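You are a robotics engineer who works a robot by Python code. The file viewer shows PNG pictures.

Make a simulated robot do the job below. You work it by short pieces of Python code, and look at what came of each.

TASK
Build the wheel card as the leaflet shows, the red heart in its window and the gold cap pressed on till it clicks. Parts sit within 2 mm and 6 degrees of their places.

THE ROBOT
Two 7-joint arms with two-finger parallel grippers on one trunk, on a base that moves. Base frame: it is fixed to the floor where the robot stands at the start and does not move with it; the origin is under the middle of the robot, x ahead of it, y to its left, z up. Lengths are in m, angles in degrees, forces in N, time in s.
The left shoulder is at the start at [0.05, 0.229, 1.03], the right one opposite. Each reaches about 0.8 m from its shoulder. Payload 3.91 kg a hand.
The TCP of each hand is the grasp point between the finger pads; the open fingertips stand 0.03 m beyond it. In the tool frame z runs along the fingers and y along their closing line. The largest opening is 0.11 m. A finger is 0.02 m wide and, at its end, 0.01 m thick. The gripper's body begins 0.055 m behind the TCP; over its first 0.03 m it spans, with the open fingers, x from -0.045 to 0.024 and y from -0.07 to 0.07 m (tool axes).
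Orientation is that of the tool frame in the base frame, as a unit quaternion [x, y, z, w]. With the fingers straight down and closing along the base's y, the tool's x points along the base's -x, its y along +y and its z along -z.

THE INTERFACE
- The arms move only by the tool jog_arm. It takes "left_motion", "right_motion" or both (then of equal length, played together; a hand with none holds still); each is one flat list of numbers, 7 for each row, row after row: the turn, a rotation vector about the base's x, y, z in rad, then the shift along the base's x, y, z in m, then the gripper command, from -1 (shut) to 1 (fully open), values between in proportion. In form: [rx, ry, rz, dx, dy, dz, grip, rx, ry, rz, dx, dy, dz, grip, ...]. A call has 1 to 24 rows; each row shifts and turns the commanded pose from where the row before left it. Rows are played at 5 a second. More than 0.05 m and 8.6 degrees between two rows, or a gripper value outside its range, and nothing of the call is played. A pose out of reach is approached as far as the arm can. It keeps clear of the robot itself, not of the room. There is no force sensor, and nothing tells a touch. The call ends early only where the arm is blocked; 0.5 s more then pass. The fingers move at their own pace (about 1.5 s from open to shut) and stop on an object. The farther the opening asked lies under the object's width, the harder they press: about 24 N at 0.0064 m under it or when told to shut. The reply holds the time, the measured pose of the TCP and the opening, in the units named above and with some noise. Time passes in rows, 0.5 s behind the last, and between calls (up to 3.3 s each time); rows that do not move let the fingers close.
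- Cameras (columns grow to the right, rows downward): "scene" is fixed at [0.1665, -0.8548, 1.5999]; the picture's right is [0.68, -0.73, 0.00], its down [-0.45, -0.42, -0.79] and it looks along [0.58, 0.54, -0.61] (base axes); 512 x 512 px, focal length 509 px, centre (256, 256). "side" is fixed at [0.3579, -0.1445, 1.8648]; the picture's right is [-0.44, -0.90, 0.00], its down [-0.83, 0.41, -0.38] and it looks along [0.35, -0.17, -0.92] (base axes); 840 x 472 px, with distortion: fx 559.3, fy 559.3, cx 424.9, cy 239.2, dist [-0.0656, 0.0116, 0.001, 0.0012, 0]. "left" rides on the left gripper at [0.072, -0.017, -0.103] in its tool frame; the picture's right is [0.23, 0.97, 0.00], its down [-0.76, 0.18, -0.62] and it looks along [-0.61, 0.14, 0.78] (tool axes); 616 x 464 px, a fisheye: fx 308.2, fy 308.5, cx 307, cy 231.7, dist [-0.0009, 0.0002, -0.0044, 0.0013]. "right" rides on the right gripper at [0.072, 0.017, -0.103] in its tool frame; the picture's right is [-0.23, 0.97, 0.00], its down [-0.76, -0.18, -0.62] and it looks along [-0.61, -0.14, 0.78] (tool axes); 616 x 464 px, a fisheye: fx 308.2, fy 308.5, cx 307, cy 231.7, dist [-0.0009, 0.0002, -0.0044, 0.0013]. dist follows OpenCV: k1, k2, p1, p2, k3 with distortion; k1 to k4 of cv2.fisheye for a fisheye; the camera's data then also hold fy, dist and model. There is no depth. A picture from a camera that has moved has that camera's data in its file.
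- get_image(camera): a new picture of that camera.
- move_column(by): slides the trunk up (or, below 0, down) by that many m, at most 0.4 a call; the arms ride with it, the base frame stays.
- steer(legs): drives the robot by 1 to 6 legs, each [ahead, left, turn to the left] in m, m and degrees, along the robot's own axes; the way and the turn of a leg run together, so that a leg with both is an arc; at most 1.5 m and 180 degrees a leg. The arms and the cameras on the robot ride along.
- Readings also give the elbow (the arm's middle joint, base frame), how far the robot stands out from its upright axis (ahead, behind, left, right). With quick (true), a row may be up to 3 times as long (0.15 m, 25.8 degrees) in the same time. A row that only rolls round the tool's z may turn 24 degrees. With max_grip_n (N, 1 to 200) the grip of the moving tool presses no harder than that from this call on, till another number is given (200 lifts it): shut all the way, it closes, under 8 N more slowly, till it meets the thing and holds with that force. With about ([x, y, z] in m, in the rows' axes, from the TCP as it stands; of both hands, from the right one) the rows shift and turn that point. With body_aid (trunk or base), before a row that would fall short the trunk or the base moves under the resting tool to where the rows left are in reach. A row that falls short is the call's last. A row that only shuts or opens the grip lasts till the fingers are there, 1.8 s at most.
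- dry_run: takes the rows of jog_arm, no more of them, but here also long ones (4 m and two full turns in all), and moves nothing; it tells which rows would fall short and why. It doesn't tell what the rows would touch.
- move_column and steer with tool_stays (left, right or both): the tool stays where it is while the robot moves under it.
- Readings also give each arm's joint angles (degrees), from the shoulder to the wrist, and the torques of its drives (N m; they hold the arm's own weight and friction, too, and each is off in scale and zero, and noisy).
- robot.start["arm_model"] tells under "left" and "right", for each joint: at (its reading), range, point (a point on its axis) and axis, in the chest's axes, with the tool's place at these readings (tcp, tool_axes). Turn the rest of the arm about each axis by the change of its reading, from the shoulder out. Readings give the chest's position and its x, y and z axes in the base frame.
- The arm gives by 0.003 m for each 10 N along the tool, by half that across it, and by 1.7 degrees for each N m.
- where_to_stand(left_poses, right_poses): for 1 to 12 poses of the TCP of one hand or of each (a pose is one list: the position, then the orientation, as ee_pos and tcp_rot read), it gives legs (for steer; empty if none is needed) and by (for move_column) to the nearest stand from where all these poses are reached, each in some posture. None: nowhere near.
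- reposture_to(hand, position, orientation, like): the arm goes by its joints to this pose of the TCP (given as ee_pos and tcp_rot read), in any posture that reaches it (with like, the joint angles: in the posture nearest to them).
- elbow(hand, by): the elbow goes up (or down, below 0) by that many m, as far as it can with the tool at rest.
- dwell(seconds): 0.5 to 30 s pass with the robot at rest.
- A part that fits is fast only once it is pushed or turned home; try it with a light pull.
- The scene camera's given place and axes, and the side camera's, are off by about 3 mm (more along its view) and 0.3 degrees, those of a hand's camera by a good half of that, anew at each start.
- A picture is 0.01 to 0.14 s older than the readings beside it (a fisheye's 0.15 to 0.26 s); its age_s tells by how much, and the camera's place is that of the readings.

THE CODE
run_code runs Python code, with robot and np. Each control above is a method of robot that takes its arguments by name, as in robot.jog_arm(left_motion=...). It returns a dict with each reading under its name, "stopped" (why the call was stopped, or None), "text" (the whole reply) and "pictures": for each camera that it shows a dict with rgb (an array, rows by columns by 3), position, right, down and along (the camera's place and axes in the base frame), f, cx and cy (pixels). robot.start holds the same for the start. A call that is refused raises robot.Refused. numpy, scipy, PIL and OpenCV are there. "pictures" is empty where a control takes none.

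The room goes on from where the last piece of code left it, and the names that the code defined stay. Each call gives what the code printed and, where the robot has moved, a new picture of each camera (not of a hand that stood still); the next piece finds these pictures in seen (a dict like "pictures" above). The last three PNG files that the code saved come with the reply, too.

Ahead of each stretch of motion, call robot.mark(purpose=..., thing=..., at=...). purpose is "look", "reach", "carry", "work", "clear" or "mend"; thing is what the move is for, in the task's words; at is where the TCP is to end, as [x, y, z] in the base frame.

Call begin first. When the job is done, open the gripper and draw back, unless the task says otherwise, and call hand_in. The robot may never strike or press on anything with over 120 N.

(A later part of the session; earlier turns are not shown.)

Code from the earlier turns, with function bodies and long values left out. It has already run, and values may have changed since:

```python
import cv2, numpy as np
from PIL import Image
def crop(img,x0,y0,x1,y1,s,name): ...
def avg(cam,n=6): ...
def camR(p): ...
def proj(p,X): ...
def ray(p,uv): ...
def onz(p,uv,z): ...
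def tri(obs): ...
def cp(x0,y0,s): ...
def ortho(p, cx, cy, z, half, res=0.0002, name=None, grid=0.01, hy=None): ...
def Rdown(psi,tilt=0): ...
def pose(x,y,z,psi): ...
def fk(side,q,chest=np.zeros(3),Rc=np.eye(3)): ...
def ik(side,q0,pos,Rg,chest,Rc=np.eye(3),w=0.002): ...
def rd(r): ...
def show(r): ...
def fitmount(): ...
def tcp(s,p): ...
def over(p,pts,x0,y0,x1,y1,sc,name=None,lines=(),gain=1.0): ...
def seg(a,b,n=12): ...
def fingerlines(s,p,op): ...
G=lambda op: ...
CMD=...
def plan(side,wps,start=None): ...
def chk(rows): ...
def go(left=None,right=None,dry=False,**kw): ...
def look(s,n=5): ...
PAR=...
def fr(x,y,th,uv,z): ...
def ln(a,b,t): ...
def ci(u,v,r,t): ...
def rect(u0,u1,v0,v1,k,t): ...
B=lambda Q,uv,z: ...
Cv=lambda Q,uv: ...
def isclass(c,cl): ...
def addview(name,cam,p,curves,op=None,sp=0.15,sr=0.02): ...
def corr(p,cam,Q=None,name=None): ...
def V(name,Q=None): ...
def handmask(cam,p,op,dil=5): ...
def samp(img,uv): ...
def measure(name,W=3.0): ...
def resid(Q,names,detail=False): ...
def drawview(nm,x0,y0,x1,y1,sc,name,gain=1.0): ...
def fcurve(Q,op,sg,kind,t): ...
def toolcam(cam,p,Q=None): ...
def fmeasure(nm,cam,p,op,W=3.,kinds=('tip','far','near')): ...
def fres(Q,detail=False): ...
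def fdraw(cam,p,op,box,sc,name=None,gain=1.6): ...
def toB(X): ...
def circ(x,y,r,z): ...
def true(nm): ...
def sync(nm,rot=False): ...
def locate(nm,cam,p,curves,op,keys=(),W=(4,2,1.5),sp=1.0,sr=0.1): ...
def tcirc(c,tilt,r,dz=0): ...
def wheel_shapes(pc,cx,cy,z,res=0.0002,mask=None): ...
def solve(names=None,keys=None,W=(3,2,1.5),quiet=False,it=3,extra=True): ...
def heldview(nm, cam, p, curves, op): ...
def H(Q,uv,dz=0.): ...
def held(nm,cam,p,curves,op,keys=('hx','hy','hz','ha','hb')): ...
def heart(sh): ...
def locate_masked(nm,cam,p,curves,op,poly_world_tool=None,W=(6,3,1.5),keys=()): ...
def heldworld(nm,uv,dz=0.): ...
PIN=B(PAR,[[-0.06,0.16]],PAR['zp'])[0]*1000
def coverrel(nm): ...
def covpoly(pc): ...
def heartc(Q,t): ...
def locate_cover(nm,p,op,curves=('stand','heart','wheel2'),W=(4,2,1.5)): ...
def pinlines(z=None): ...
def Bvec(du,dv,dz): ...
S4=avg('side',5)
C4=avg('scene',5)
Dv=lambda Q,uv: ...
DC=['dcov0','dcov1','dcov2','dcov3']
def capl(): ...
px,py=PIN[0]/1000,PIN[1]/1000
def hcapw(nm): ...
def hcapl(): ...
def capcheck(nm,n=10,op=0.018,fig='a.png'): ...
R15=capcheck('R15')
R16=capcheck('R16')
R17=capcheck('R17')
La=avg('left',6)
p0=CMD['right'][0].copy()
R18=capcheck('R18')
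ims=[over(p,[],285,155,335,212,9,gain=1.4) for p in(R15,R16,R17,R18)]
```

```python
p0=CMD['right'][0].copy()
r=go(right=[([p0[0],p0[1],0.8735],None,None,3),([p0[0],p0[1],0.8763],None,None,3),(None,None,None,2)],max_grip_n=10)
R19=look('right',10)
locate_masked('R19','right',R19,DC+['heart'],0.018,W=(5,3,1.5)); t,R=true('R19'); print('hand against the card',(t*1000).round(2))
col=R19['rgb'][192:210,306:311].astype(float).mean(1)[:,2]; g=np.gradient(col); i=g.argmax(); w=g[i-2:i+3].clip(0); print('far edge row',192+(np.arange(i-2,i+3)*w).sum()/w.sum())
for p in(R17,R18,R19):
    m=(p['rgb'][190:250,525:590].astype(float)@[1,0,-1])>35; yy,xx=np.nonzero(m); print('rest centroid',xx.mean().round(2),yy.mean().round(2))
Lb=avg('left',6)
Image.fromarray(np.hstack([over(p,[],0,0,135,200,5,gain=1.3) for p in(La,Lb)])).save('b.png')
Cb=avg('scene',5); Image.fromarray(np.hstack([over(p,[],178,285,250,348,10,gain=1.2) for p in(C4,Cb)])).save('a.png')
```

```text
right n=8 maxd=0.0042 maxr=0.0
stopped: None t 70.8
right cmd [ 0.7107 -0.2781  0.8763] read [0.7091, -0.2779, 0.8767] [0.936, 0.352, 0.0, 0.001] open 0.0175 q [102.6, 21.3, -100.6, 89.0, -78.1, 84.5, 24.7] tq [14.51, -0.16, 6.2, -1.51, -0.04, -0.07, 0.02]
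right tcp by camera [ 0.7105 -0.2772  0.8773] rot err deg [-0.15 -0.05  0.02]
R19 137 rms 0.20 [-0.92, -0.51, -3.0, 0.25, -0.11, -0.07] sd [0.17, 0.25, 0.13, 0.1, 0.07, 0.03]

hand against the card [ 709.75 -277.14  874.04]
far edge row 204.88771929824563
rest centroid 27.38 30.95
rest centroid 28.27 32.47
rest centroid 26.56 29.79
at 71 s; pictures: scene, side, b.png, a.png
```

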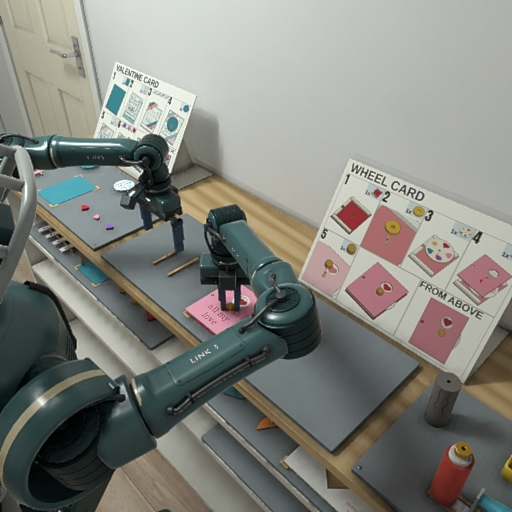

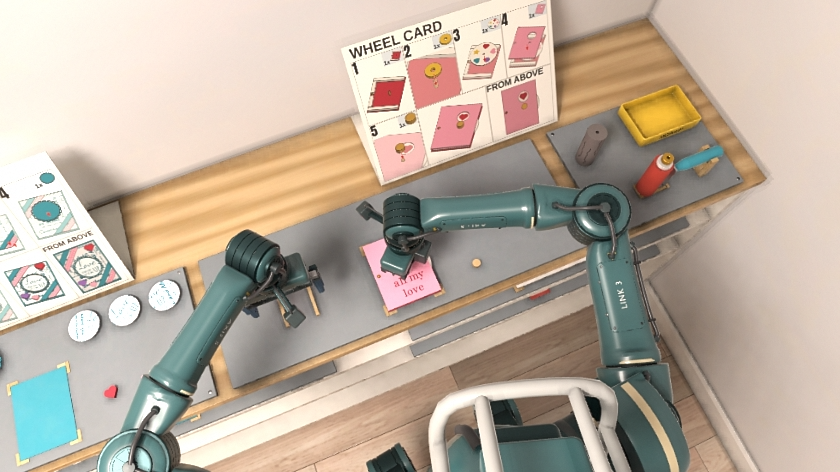

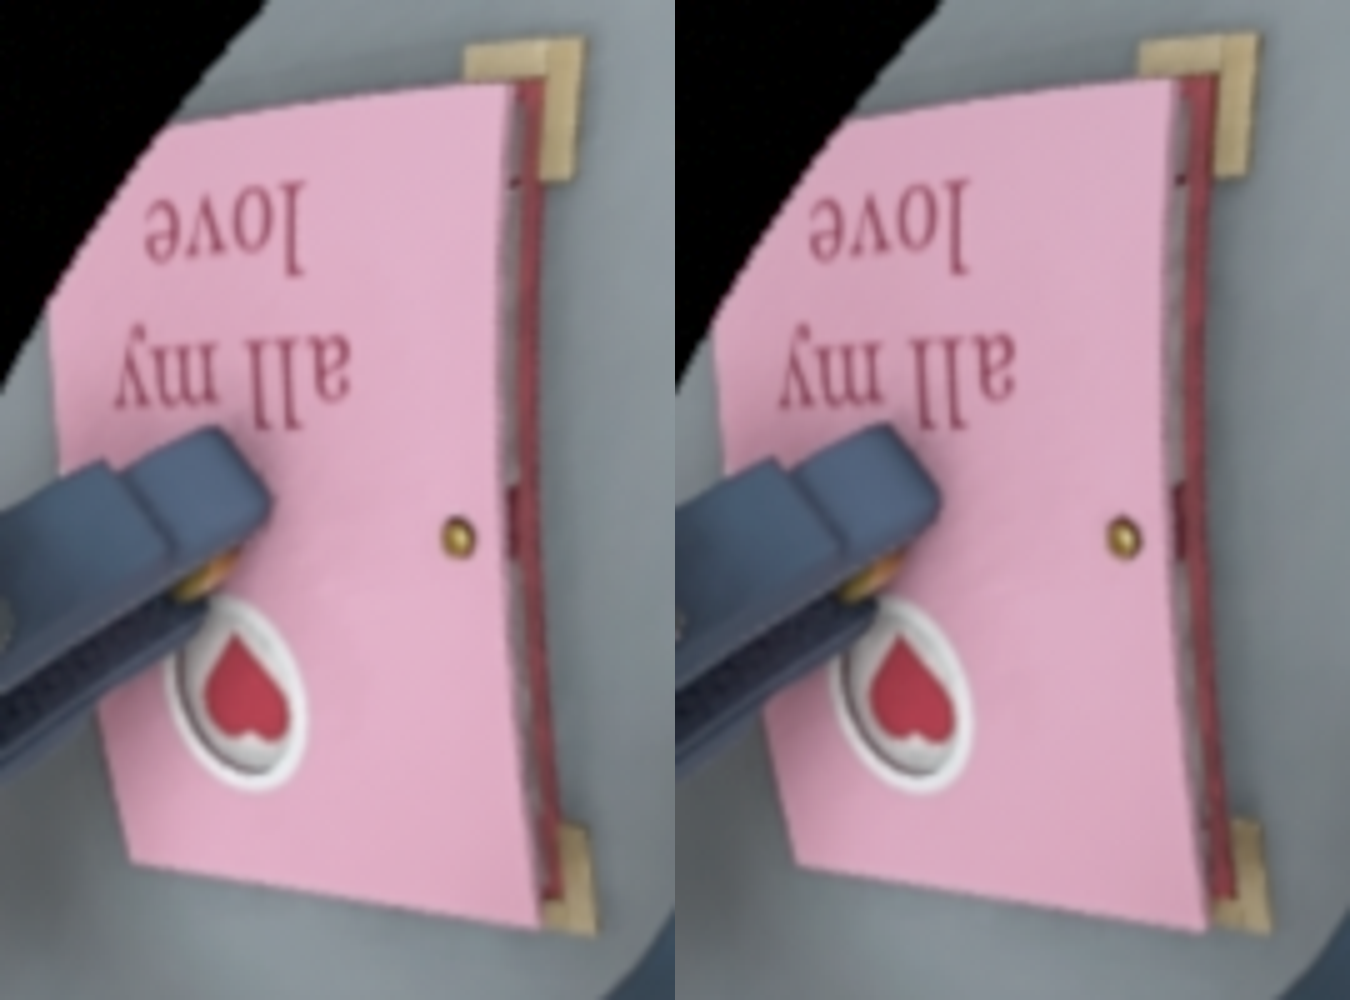

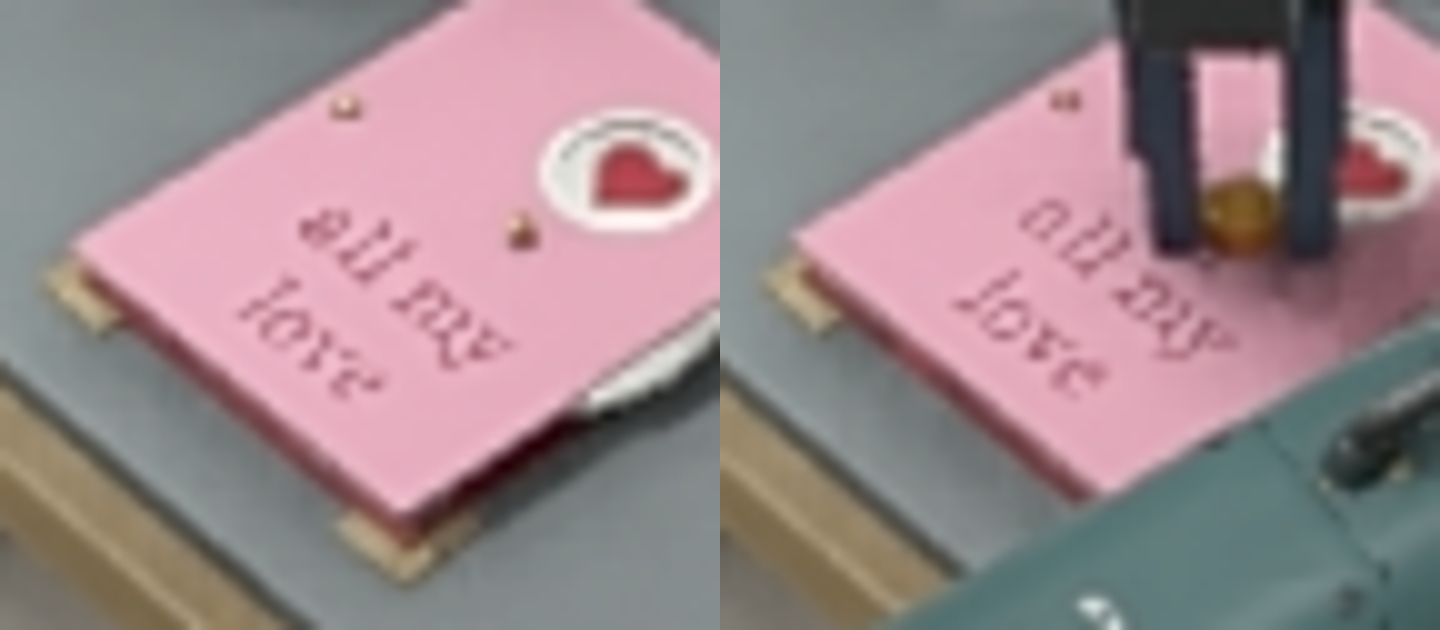

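```python
p0=CMD['right'][0].copy()
r=go(right=[([p0[0],p0[1],0.8733],None,None,3)])
robot.mark(purpose='clear',thing='gold cap',at=[0.70,-0.43,0.97])
p0=CMD['right'][0].copy()
r=go(right=[(None,None,G(0.032),2),(p0+[0,0,0.025],None,G(0.05),3),([0.706,-0.33,0.945],None,1.0,3),([0.70,-0.43,0.97],None,1.0,5)])
S5=avg('side',6); C5=avg('scene',6); L18=avg('left',6); R20=look('right',6)
before={k:PAR[k] for k in('dx','dy','dth','dz')}
addview('S5','side',S5,DC,sp=1e-3,sr=1e-4); addview('C5','scene',C5,DC,sp=1e-3,sr=1e-4)
solve(['S4','C4'],['dx','dy','dth','dz'],W=(2,1.5),extra=False)
solve(['S5','C5'],['dx','dy','dth','dz'],W=(2,1.5),extra=False)
for nm in('S4','S5'): print(nm,'heart',wheel_shapes(V(nm),PIN[0]/1000,PIN[1]/1000,0.840).get('red'),'base',PAR['bth'])
ortho(V('S5'),0.71,-0.266,0.8433,0.085,name='a.png',grid=0)
over(L18,[],0,0,135,200,6,name='b.png',gain=1.2); crop(C5['rgb'],175,265,285,350,11,'c.png')
```

```text
right n=3 maxd=0.0014 maxr=0.0
stopped: None t 71.7
right cmd [ 0.7107 -0.2781  0.8733] read [0.7094, -0.2777, 0.8754] [0.936, 0.352, 0.001, 0.001] open 0.0175 q [102.4, 21.4, -100.7, 89.0, -78.3, 84.3, 24.8] tq [12.99, -0.18, 5.5, -1.25, -0.03, -0.16, 0.01]
right n=13 maxd=0.0278 maxr=0.0
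stopped: None t 74.9
right cmd [ 0.7  -0.43  0.97] read [0.7, -0.4309, 0.9708] [0.936, 0.353, 0.001, 0.001] open 0.11 q [112.4, 44.5, -97.0, 96.2, -73.4, 96.9, 10.4] tq [12.7, -2.31, 6.01, -1.78, 0.04, 0.04, 0.02]
right tcp by camera [ 0.7001 -0.4293  0.9711] rot err deg [ 0.08 -0.2   0.01]
S4 115 rms 0.21 [0.0, 0.0, 0.0, 0.0, 0.0, 0.0] sd [0.0, 0.0, 0.0, 0.0, 0.0, 0.0]
C4 119 rms 0.09 [0.0, 0.0, 0.0, 0.0, 0.0, 0.0] sd [0.0, 0.0, 0.0, 0.0, 0.0, 0.0]
dx=709.01(0.13), dy=-276.39(0.08), dth=-3.29(0.10), dz=843.61(0.17)
S5 114 rms 0.20 [0.0, 0.0, 0.0, 0.0, 0.0, 0.0] sd [0.0, 0.0, 0.0, 0.0, 0.0, 0.0]
C5 108 rms 0.18 [0.0, 0.0, 0.0, 0.0, 0.0, 0.0] sd [0.0, 0.0, 0.0, 0.0, 0.0, 0.0]
dx=708.98(0.13), dy=-276.20(0.08), dth=-3.61(0.10), dz=843.61(0.17)
S4 heart (np.float64(-3.0), np.float64(32.5), 286) base -3.435466795614525
S5 heart (np.float64(-2.9), np.float64(32.6), 285) base -3.435466795614525
at 75 s; pictures: scene, right, side, a.png, b.png, c.png
```

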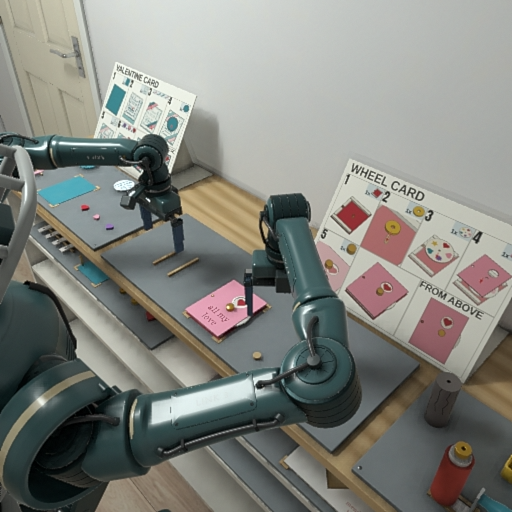

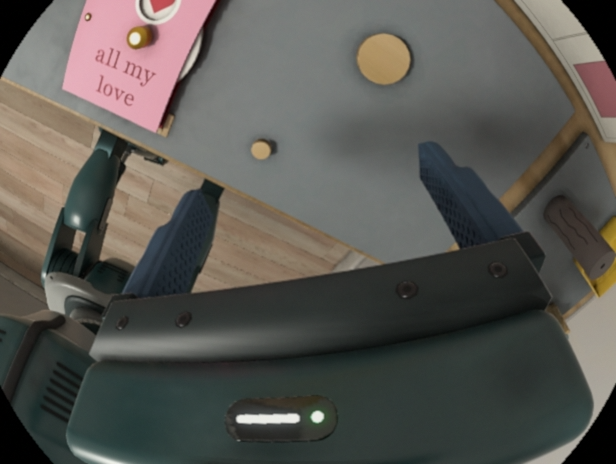

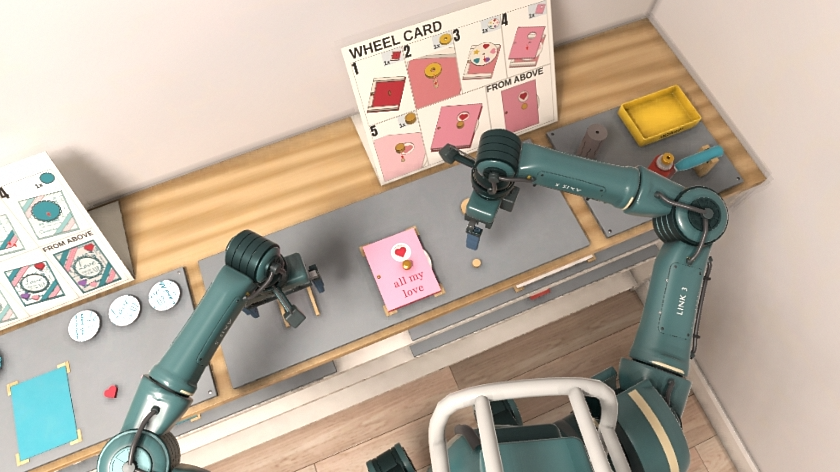

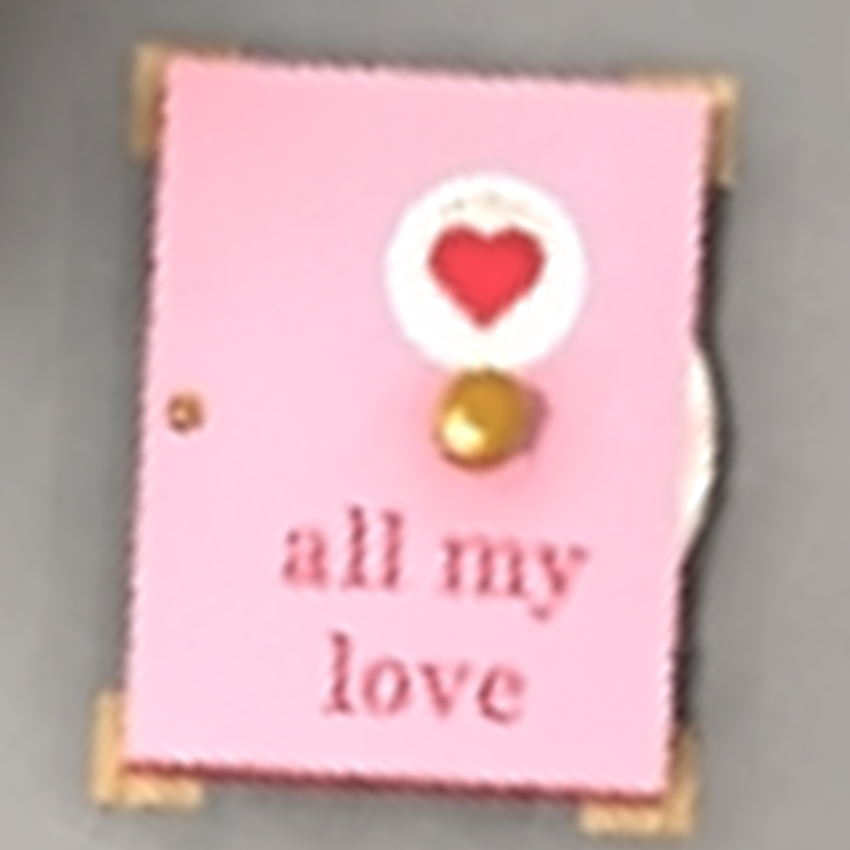

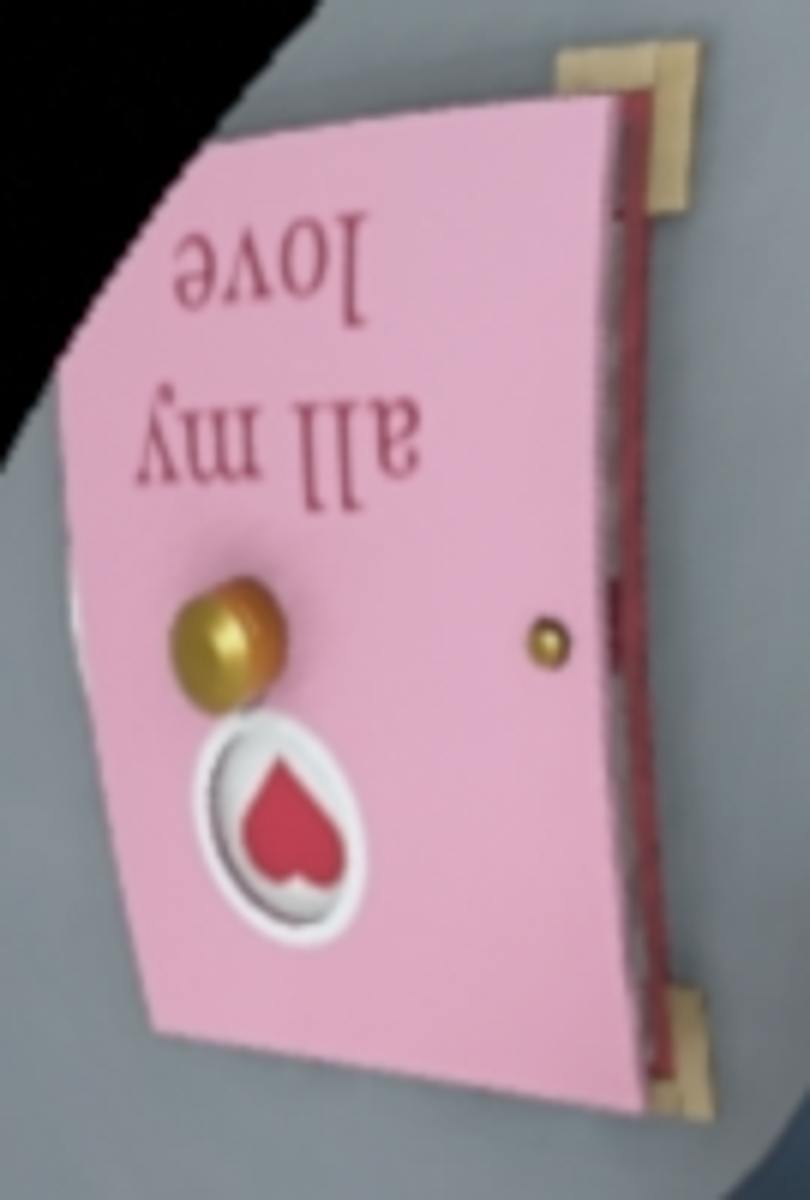

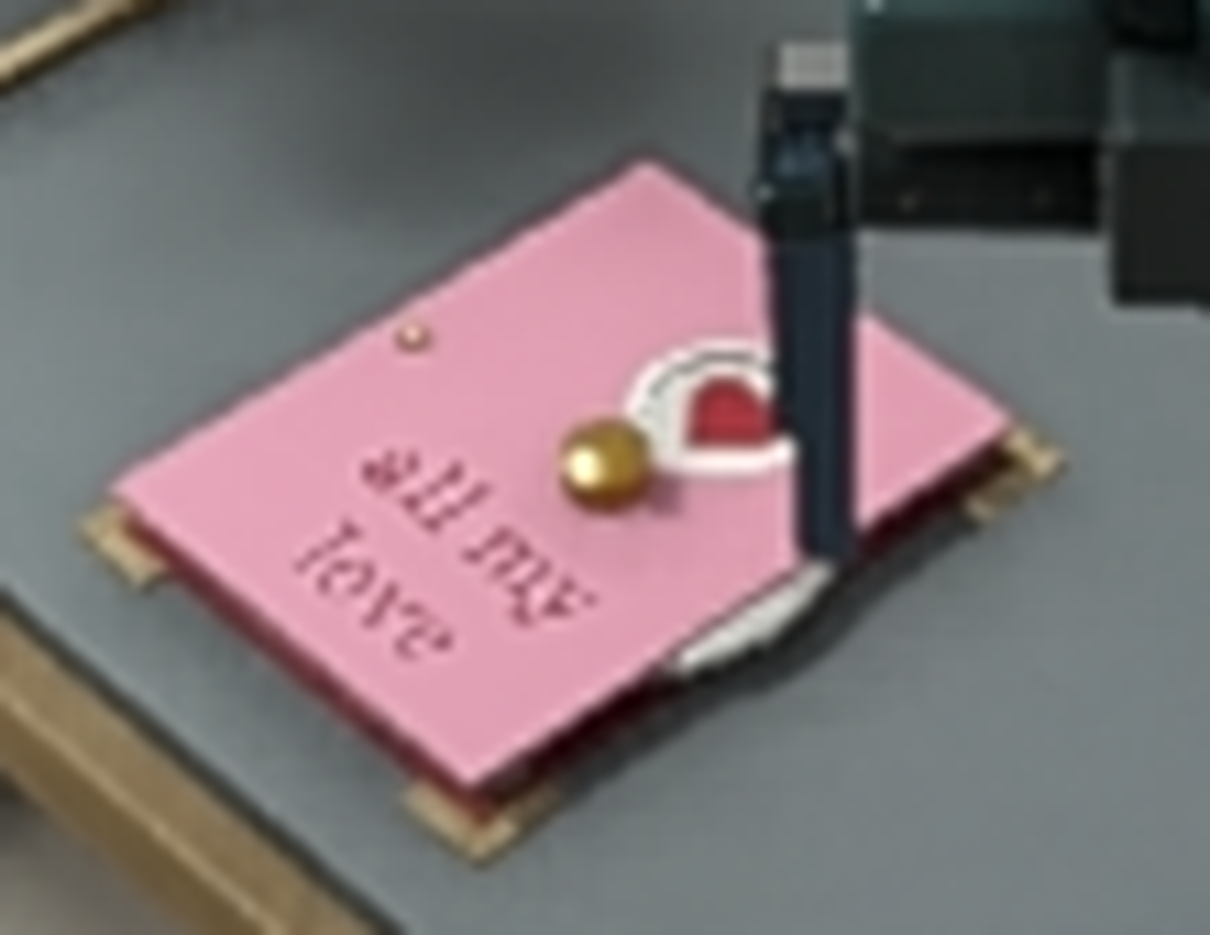

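```python
def shift(a,b,box):
    x0,y0,x1,y1=box; A=a['rgb'].astype(np.float32).mean(2); Bm=b['rgb'].astype(np.float32).mean(2)
    Wm=np.array([[1,0,x0],[0,1,y0]],np.float32)
    cc,Wm=cv2.findTransformECC(np.ascontiguousarray(A[y0:y1,x0:x1]),Bm,Wm,cv2.MOTION_TRANSLATION,(3,200,1e-6),None,1)
    return np.round([Wm[0,2]-x0,Wm[1,2]-y0],2)
for nm,box in {'holder near':(110,2,124,14),'holder far':(114,176,126,192),'cover near-left':(92,14,105,26),'cover far-left':(98,176,110,190),'cover far-right':(18,164,36,180),'side pin':(84,98,99,116),'heart':(38,124,62,152)}.items():
    print('left',nm,shift(La,L18,box))
for nm,box in {'NL':(181,303,193,315),'NR':(211,329,224,338),'FL':(228,274,241,286),'FR':(260,298,272,308)}.items(): print('scene',nm,shift(C4,C5,box))
for nm,box in {'NL':(382,304,396,318),'NR':(434,284,448,298),'FL':(356,242,370,256),'FR':(408,223,422,237)}.items(): print('side',nm,shift(S4,S5,box))
```

```text
left holder near [-0.11 -0.77]
left holder far [-0.44 -0.4 ]
left cover near-left [ 0.26 -0.69]
left cover far-left [-0.54 -0.2 ]
left cover far-right [-0.93 -0.98]
left side pin [-0.23 -0.45]
left heart [-0.35 -0.16]
scene NL [ 0.   -0.23]
scene NR [-0.27 -0.16]
scene FL [ 0.1  -0.01]
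scene FR [-0.06  0.03]
side NL [-0.28  0.01]
side NR [-0.18  0.21]
side FL [ 0.07 -0.15]
side FR [ 0.01 -0.04]
at 75 s; pictures: none, as the robot has not moved
```

Request:
hand_in()

```text
Handed in.
```

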